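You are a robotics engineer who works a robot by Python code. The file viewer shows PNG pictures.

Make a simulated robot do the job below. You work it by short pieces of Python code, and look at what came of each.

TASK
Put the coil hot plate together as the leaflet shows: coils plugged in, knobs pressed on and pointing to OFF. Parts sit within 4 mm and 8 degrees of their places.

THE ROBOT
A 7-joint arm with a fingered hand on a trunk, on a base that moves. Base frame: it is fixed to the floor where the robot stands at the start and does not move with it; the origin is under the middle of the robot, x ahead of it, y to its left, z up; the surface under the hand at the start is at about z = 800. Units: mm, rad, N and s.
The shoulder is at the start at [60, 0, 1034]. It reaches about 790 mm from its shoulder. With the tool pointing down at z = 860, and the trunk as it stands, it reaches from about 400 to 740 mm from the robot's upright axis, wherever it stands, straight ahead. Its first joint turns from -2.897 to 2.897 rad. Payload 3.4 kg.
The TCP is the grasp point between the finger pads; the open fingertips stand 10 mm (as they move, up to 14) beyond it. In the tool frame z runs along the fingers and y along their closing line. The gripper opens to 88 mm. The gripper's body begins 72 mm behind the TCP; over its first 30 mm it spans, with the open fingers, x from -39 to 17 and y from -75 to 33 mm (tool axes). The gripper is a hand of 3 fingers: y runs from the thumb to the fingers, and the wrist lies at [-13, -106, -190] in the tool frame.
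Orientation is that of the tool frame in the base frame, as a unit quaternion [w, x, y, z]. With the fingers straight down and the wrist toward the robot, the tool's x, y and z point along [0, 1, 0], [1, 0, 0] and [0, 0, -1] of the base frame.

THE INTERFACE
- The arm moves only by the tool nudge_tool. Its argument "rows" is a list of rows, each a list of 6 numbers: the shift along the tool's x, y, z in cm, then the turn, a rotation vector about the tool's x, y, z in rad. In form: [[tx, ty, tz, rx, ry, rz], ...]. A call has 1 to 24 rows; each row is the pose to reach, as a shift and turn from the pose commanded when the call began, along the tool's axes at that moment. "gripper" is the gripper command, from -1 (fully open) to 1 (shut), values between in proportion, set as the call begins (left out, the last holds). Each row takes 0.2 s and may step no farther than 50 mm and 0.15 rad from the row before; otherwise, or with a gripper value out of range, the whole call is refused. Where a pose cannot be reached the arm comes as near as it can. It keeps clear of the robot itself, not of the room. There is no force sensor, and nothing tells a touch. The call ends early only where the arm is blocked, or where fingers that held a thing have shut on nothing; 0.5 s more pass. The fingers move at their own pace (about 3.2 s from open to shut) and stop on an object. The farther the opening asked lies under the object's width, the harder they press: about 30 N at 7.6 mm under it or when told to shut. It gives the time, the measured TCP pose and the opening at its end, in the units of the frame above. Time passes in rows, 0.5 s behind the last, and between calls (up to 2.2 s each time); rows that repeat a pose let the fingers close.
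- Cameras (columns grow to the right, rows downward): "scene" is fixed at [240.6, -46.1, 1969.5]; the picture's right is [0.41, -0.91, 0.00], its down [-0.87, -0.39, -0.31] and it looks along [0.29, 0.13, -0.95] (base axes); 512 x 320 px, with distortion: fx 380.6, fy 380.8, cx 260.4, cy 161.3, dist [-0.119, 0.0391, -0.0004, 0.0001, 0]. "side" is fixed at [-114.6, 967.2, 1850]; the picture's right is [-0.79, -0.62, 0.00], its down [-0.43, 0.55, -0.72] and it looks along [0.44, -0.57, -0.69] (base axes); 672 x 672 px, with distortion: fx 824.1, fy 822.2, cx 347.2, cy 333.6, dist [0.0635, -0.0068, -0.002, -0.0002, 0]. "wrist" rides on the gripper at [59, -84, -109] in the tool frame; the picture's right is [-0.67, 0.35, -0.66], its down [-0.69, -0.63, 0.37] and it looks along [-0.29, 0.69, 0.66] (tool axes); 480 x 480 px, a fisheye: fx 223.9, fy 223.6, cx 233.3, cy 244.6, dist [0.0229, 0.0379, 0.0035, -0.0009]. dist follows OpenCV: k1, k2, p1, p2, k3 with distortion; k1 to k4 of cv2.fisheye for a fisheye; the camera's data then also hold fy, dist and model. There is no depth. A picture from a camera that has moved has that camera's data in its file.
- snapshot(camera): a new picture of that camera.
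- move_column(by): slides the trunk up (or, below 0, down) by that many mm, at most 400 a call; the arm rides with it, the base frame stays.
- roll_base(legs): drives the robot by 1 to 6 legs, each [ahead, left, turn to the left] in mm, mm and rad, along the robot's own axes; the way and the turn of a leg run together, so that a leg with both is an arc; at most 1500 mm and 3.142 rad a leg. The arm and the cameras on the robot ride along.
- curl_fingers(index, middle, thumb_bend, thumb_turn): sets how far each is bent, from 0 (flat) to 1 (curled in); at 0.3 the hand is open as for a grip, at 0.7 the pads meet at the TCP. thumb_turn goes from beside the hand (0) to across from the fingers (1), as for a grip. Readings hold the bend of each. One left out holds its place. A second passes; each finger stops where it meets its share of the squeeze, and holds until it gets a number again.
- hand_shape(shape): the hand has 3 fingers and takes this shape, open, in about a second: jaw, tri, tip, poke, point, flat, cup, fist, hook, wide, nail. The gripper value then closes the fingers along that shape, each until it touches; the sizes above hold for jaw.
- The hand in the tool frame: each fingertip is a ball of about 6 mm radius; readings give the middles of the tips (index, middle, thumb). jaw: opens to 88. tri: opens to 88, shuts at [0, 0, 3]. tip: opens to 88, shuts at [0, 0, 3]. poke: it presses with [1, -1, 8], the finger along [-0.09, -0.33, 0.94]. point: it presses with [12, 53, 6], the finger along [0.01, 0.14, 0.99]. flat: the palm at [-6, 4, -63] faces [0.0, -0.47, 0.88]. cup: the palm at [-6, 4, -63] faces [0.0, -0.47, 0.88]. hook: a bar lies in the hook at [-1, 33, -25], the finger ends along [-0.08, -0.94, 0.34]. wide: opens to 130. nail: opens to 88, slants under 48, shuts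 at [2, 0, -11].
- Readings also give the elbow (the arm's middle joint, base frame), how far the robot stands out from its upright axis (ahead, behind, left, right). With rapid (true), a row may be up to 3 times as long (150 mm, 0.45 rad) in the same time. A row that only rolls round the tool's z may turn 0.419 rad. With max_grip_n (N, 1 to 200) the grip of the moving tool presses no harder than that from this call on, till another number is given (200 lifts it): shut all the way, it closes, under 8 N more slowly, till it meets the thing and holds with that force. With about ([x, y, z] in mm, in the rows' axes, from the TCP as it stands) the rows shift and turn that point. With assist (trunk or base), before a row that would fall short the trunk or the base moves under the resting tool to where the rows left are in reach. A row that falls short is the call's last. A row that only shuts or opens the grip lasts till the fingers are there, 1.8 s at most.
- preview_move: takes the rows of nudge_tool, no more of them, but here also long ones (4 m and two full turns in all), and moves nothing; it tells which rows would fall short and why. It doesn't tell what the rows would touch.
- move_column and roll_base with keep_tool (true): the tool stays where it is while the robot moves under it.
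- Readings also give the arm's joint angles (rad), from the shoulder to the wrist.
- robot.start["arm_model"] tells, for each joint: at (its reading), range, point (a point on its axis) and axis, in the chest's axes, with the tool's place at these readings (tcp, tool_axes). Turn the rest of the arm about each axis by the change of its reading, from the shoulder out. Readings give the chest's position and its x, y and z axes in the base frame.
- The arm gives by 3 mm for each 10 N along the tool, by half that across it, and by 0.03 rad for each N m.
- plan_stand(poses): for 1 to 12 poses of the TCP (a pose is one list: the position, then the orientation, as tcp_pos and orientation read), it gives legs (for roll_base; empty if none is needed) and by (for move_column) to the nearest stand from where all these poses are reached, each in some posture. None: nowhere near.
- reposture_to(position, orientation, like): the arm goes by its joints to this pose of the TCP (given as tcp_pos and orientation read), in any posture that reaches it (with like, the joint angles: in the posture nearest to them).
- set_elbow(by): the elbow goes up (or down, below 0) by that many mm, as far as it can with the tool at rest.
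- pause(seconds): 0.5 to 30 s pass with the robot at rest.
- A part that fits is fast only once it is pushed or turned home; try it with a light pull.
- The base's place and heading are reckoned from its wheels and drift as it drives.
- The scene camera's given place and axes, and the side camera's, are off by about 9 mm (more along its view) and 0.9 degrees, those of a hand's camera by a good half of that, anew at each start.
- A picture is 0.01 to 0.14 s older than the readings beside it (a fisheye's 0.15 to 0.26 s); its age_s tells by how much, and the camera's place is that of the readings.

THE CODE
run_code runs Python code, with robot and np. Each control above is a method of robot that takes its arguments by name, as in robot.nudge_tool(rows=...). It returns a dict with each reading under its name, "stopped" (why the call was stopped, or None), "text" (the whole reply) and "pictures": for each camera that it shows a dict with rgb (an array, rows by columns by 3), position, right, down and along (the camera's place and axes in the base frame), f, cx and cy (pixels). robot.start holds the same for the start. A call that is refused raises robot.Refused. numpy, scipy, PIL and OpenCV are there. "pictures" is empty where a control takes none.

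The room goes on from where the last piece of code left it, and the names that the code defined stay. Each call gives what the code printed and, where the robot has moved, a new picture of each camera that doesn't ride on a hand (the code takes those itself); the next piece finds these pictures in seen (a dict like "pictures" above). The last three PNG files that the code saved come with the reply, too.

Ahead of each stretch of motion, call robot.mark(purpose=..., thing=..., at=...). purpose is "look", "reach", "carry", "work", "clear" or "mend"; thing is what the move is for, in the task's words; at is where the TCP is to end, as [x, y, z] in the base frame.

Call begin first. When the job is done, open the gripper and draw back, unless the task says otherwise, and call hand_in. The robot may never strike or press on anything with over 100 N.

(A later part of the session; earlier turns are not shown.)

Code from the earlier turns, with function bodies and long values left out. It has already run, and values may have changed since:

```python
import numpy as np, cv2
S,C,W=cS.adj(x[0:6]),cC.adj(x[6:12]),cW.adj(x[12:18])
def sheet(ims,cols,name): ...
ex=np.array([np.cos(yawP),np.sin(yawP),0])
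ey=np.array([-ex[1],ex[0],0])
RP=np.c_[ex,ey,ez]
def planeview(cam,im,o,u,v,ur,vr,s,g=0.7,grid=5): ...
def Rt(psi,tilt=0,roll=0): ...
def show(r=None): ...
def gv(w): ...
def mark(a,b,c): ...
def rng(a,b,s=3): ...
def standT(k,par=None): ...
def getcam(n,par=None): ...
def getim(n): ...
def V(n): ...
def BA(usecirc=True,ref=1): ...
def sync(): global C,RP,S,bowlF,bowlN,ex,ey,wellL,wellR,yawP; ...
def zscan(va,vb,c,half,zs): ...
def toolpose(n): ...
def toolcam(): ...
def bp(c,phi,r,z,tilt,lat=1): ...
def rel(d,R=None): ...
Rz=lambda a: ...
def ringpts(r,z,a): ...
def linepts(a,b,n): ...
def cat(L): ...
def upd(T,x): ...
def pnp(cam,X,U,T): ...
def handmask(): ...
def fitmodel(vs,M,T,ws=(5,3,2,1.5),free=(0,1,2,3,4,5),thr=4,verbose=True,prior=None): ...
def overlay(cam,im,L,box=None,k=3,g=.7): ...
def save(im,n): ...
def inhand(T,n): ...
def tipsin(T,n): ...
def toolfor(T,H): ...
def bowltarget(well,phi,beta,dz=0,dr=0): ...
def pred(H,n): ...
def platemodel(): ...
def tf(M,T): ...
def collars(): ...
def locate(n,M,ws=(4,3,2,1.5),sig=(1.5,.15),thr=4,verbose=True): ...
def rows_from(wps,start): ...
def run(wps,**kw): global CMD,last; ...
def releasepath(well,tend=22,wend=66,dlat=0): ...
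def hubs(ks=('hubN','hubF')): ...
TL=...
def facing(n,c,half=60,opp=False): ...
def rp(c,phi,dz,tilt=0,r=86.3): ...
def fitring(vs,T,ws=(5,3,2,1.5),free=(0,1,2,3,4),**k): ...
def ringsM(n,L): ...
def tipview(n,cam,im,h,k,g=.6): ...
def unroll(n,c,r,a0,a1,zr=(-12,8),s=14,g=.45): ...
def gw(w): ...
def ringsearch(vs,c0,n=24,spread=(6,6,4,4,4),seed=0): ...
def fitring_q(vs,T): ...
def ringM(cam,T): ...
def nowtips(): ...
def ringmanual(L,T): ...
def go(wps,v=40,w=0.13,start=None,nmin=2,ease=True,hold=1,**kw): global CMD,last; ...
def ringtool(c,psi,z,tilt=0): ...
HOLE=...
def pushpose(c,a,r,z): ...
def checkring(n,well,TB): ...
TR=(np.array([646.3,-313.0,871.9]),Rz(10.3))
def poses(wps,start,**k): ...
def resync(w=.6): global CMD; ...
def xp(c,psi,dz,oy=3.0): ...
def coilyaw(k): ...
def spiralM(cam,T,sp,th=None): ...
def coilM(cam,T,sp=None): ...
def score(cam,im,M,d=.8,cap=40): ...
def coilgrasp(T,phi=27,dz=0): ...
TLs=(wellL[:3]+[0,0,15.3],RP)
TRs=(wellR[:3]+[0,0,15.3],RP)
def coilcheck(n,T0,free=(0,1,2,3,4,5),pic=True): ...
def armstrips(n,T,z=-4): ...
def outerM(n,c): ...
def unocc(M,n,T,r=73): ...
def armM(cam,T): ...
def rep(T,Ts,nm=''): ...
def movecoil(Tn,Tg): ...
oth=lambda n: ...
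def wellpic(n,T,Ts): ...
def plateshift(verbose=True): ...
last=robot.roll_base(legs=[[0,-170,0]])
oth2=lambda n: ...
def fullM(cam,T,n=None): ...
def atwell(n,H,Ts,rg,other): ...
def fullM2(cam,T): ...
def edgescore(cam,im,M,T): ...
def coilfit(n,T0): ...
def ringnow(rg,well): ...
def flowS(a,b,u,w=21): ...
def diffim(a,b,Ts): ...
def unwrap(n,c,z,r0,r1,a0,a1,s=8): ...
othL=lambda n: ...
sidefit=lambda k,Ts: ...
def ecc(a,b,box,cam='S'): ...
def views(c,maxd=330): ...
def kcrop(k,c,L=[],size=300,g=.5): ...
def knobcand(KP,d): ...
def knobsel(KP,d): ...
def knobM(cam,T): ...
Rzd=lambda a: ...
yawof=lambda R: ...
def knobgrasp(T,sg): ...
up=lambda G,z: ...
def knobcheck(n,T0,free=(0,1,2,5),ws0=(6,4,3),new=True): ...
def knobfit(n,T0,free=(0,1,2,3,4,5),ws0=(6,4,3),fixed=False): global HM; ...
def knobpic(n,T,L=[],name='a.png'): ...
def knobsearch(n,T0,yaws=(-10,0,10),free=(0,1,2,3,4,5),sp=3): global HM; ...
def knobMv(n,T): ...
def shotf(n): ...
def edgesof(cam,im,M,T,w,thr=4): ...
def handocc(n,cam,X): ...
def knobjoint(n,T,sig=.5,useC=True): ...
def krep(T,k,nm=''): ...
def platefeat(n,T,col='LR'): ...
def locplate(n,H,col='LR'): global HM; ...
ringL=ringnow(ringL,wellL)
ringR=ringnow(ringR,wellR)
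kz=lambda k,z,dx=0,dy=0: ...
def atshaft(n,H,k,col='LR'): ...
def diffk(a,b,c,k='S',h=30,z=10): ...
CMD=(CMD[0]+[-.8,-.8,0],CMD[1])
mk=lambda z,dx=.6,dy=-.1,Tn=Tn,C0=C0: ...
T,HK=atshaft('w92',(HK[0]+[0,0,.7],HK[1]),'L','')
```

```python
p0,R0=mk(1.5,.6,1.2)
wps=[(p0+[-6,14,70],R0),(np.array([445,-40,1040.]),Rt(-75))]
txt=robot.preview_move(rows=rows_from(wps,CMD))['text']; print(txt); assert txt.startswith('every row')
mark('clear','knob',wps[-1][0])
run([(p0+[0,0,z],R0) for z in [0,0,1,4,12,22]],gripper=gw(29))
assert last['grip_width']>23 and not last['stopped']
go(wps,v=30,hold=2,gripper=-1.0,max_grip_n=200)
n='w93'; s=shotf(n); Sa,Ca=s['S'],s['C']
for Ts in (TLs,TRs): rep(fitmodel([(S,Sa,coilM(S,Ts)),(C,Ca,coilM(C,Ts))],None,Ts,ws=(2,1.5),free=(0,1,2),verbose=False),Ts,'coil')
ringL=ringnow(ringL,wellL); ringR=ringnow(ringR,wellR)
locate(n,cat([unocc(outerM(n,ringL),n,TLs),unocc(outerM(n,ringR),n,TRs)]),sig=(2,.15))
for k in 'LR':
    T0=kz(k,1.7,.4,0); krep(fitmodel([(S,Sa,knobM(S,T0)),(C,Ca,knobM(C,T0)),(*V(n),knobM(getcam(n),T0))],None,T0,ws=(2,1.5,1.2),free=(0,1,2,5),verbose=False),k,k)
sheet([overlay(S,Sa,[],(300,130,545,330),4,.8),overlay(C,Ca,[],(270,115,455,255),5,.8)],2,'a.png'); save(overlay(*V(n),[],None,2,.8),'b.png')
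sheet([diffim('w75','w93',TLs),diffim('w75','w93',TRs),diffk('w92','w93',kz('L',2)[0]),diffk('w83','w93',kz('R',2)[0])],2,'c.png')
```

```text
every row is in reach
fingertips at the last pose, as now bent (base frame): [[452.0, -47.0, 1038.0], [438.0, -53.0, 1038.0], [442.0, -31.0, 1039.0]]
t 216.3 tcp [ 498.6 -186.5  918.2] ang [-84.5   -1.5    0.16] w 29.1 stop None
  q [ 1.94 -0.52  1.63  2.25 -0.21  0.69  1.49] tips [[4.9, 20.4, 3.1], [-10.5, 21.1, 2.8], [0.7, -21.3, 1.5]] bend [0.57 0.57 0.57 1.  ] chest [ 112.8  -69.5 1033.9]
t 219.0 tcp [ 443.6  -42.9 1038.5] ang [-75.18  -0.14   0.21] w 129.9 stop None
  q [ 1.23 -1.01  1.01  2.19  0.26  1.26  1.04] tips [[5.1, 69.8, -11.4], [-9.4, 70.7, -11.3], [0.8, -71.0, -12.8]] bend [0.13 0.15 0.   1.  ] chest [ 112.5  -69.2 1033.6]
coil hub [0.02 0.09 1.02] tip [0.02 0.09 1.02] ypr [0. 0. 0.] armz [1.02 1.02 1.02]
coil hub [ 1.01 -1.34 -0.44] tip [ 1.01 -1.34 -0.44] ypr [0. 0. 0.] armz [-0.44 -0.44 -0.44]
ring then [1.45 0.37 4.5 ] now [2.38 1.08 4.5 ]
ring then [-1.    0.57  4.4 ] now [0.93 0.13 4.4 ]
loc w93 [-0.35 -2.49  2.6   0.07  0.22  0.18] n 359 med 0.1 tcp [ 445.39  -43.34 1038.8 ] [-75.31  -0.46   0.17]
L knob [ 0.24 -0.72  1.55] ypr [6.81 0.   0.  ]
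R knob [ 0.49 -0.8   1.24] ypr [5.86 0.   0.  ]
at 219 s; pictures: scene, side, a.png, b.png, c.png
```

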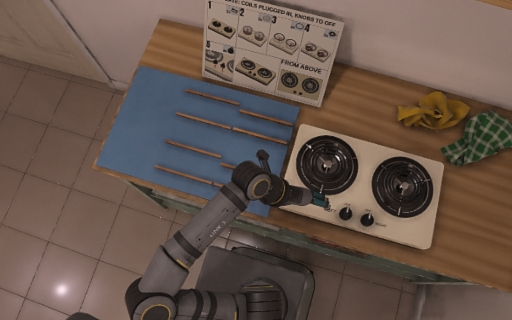

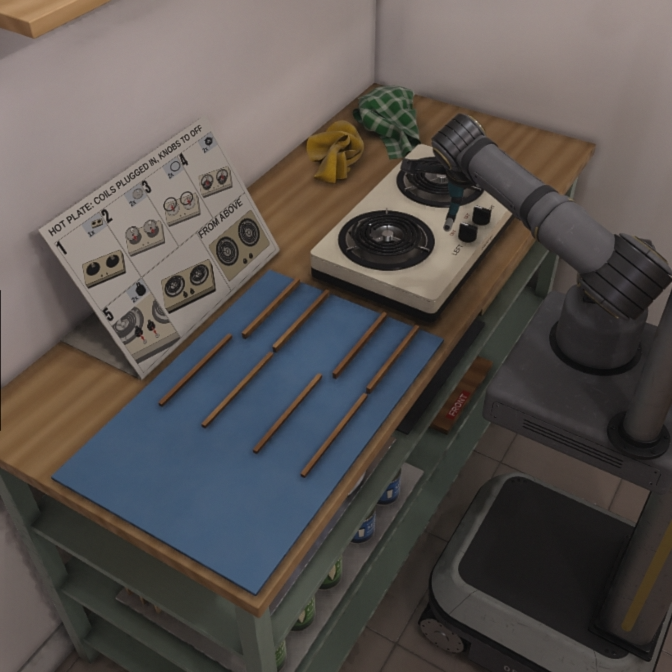

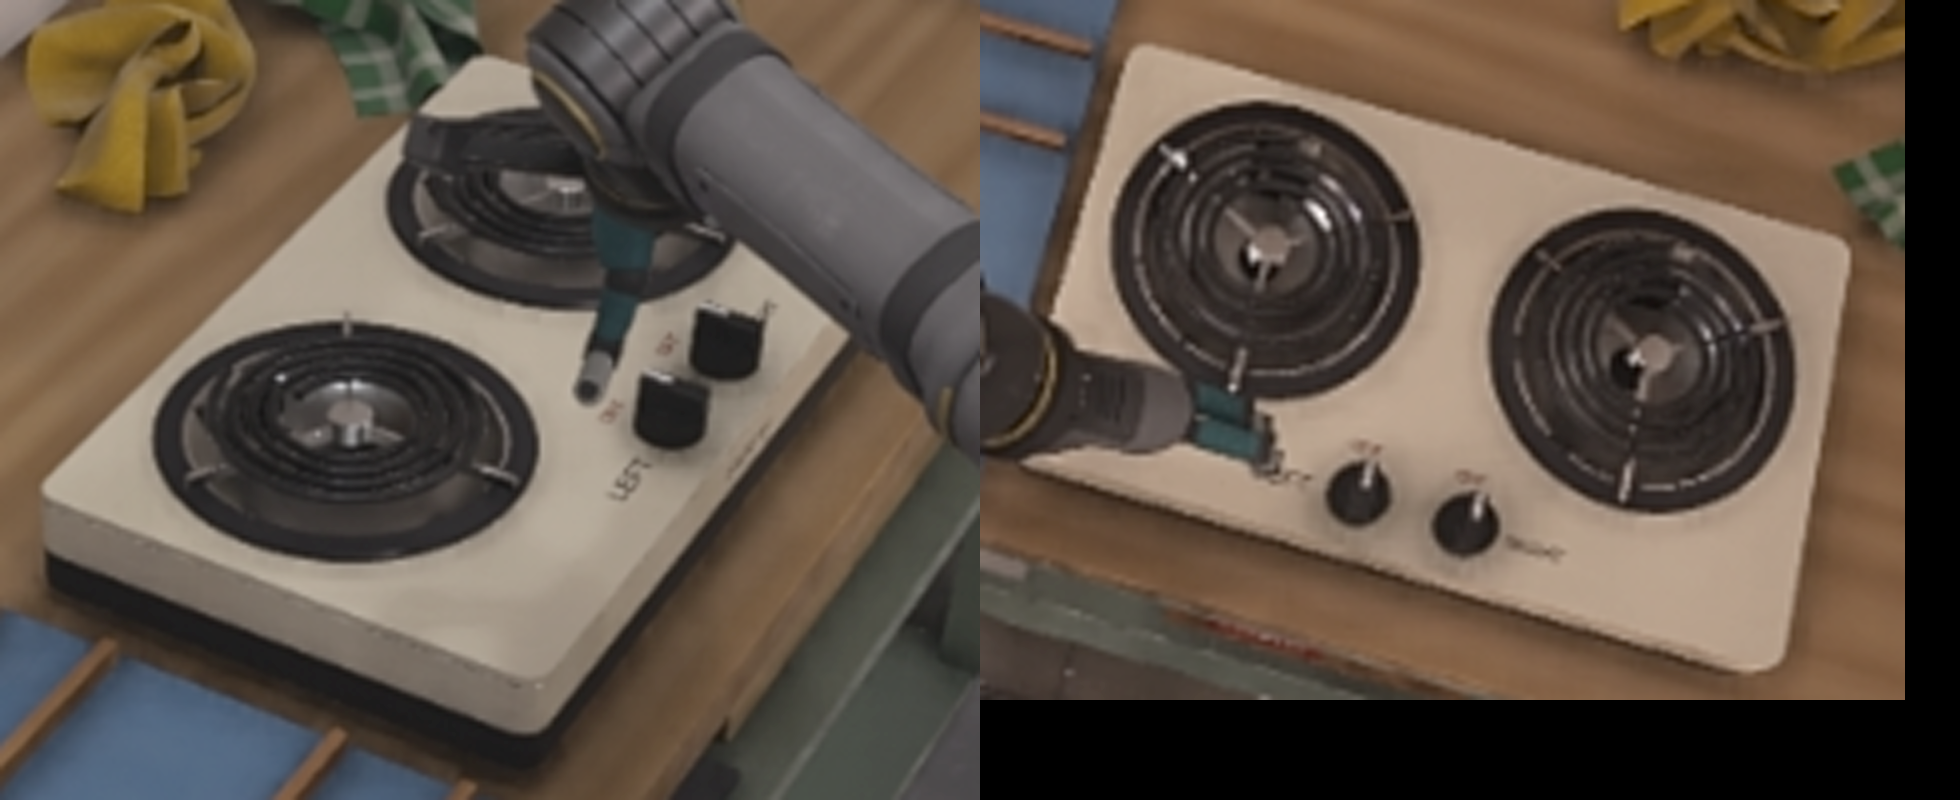

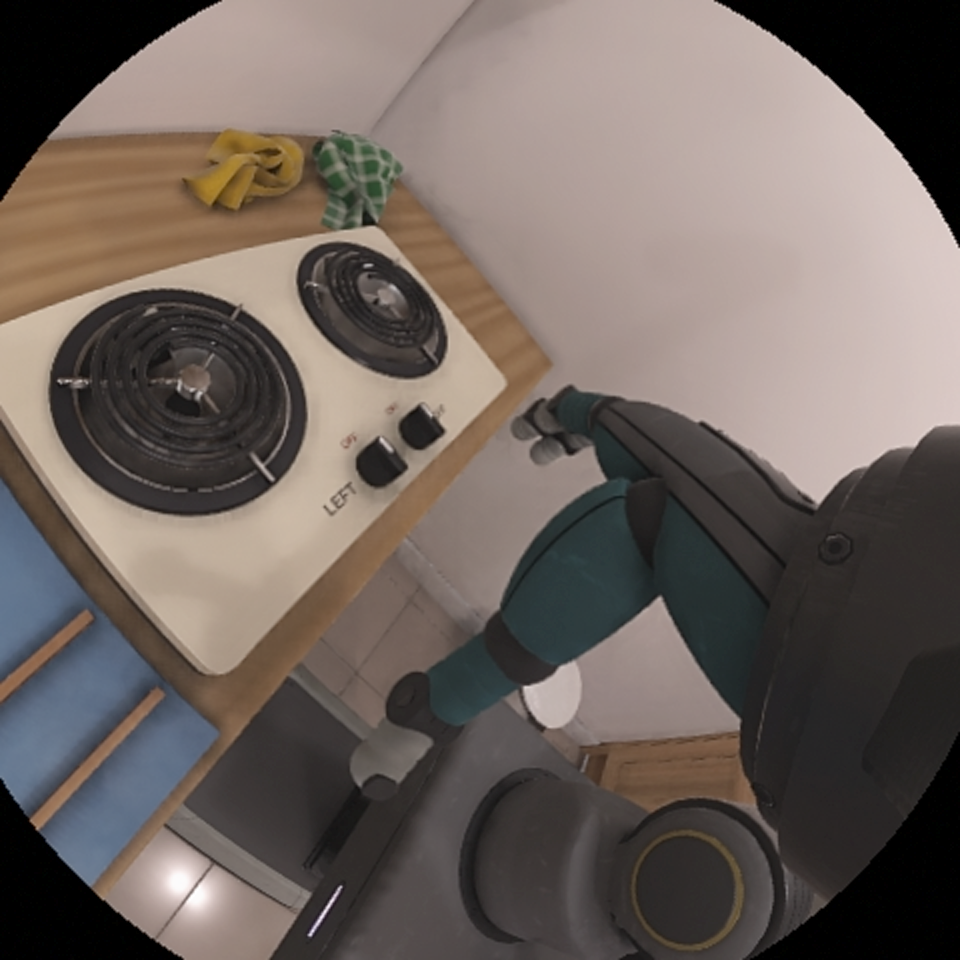

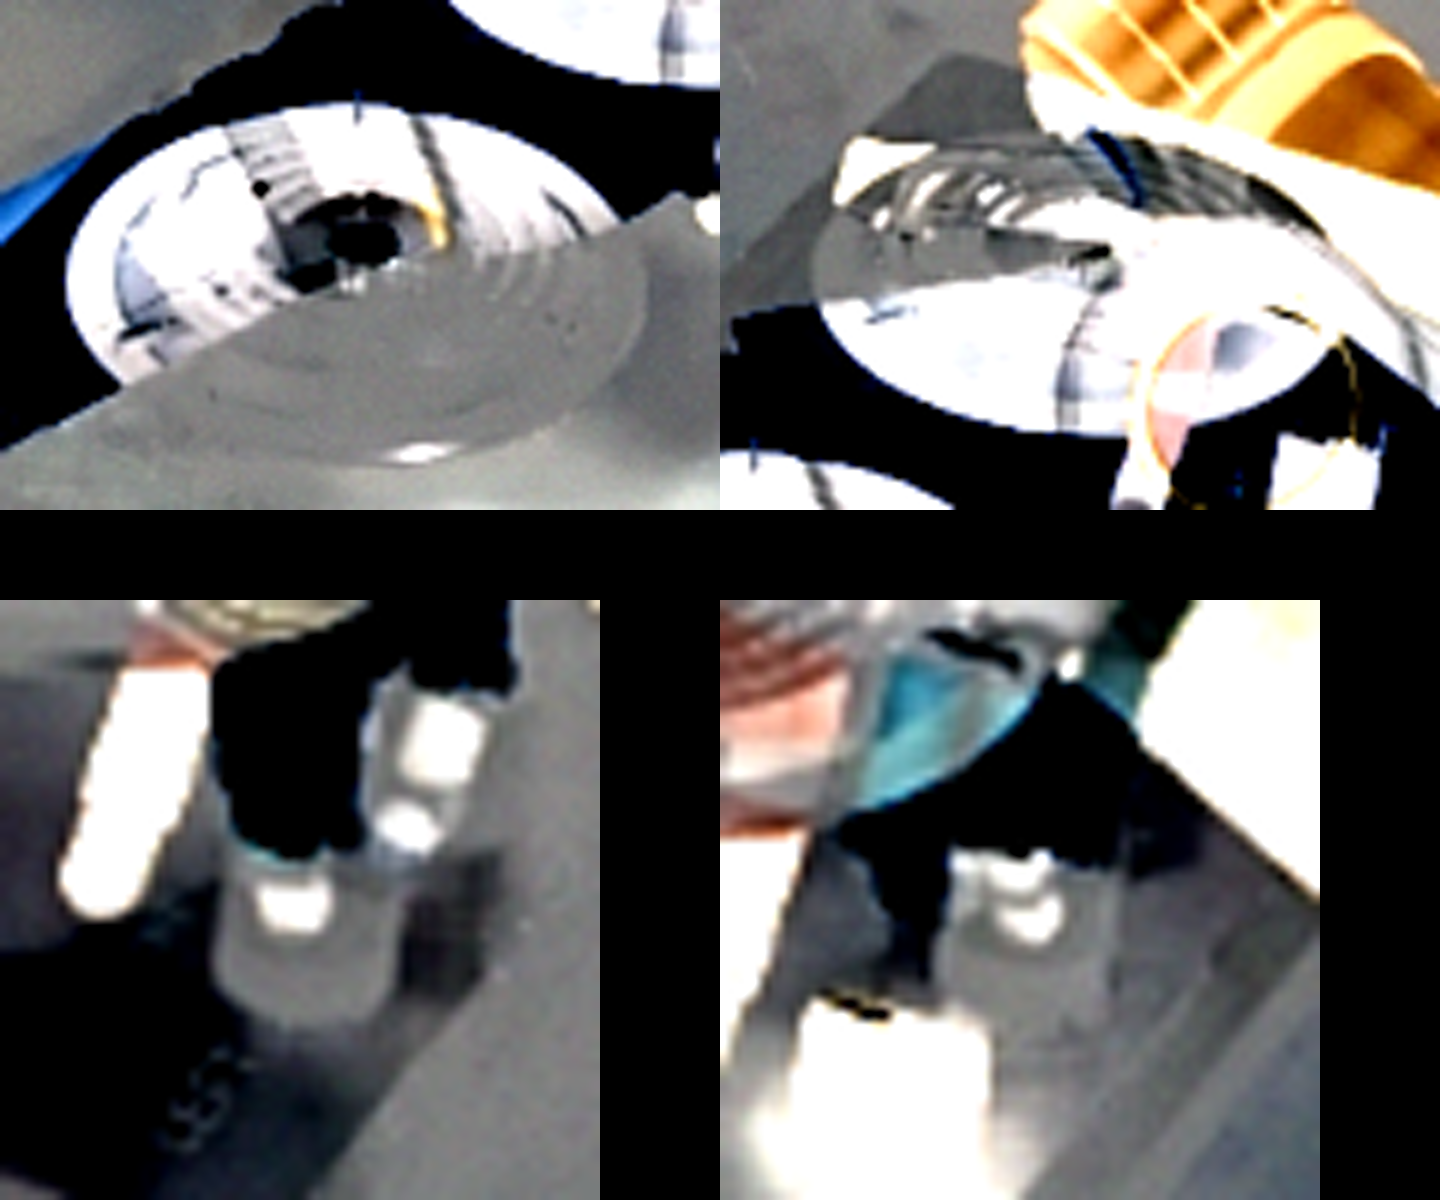

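```python
L=[]
for k in 'LR':
    T0=kz(k,1.6,.4,0)
    for nm,(cam,im) in (('wrist',V('w93')),('scene',(C,Ca))):
        M=knobM(cam,T0); ok=M[0][:,2]<14.5; T1=fitmodel([(cam,im)],(M[0][ok],M[1][ok]),T0,ws=(2,1.5),free=(0,1),verbose=False)
        o=planeview(cam,im,T0[0]+[0,0,28.45],-ey,ex,(-22,22),(-22,22),10,g=.8,grid=0); g=o.astype(float).mean(2)
        c=[]
        for x in (4,6,8,10,12):
            r=g[220-x*10,175:266]; r=np.clip(r-(r.max()+max(r[:30].min(),r[-30:].min()))/2,0,None); c.append(-(r@np.arange(-45,46))/r.sum()/10)
        print(k,nm,'mark lateral',np.round(c,2),'slope deg',np.degrees(np.polyfit((4,6,8,10,12),c,1)[0]).round(1),'base',((T1[0]-T0[0])@RP)[:2])
        o[::8,220]=(255,0,0); L.append(o)
sheet(L,4,'a.png')
L=[]
for k,w,TB in (('w73',wellL,TL),('w63',wellR,TR)):
    L.append(overlay(*V(k),[(HOLE,(np.r_[w[:2],TB[0][2]],RP))],(120,280,240,420),6,.5))
    Tb=fitmodel([V(k)],ringpts(76.6,1.3,rng(100,230,2)),(w[:3],RP),ws=(2,1.5),free=(0,1),verbose=False); print(k,'bowl rim',(Tb[0]-w[:3])@RP)
sheet(L,2,'b.png')
```

```text
L wrist mark lateral [-0.66 -0.44 -0.35 -0.33 -0.1 ] slope deg 3.5 base [-0.07 -0.82]
L scene mark lateral [-0.38 -0.25  0.01 -0.05 -0.01] slope deg 2.7 base [-0.15 -0.65]
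R wrist mark lateral [-1.   -0.95 -0.81 -1.31 -1.29] slope deg -2.7 base [ 0.09 -0.76]
R scene mark lateral [-0.81 -0.6  -0.38 -0.25 -0.3 ] slope deg 3.9 base [-0.01 -0.62]
w73 bowl rim [0.34 0.96 0.  ]
w63 bowl rim [0.74 0.36 0.  ]
at 219 s; pictures: a.png, b.png
```

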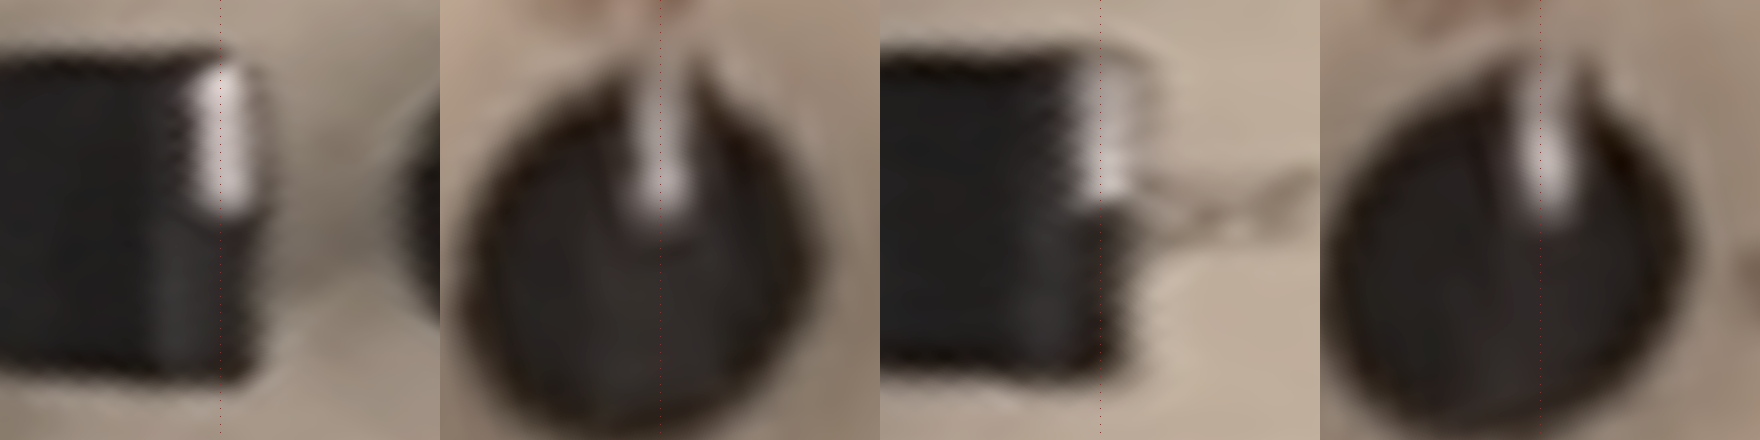

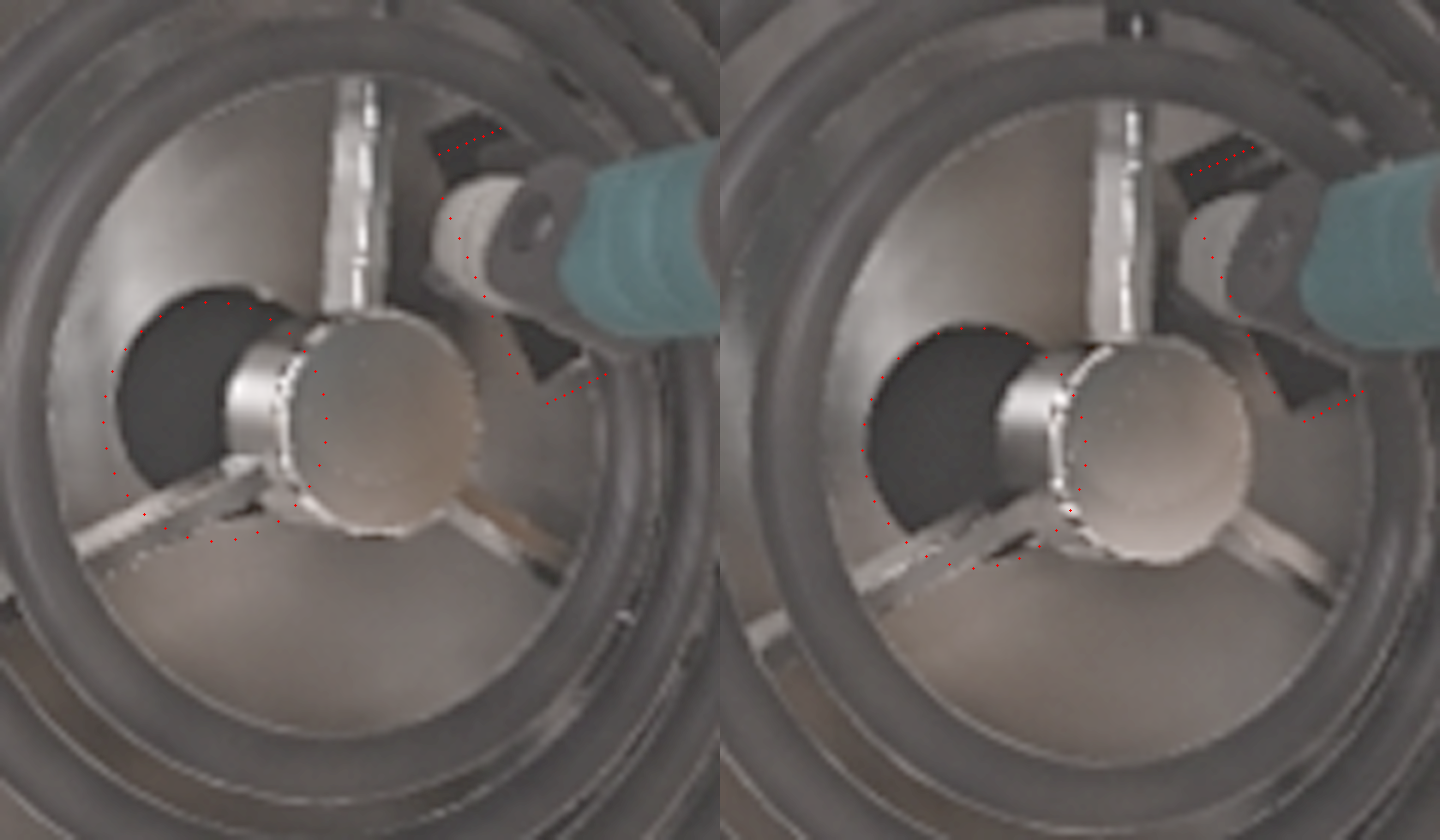

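Request:
hand_in()

```text
Handed in.
```

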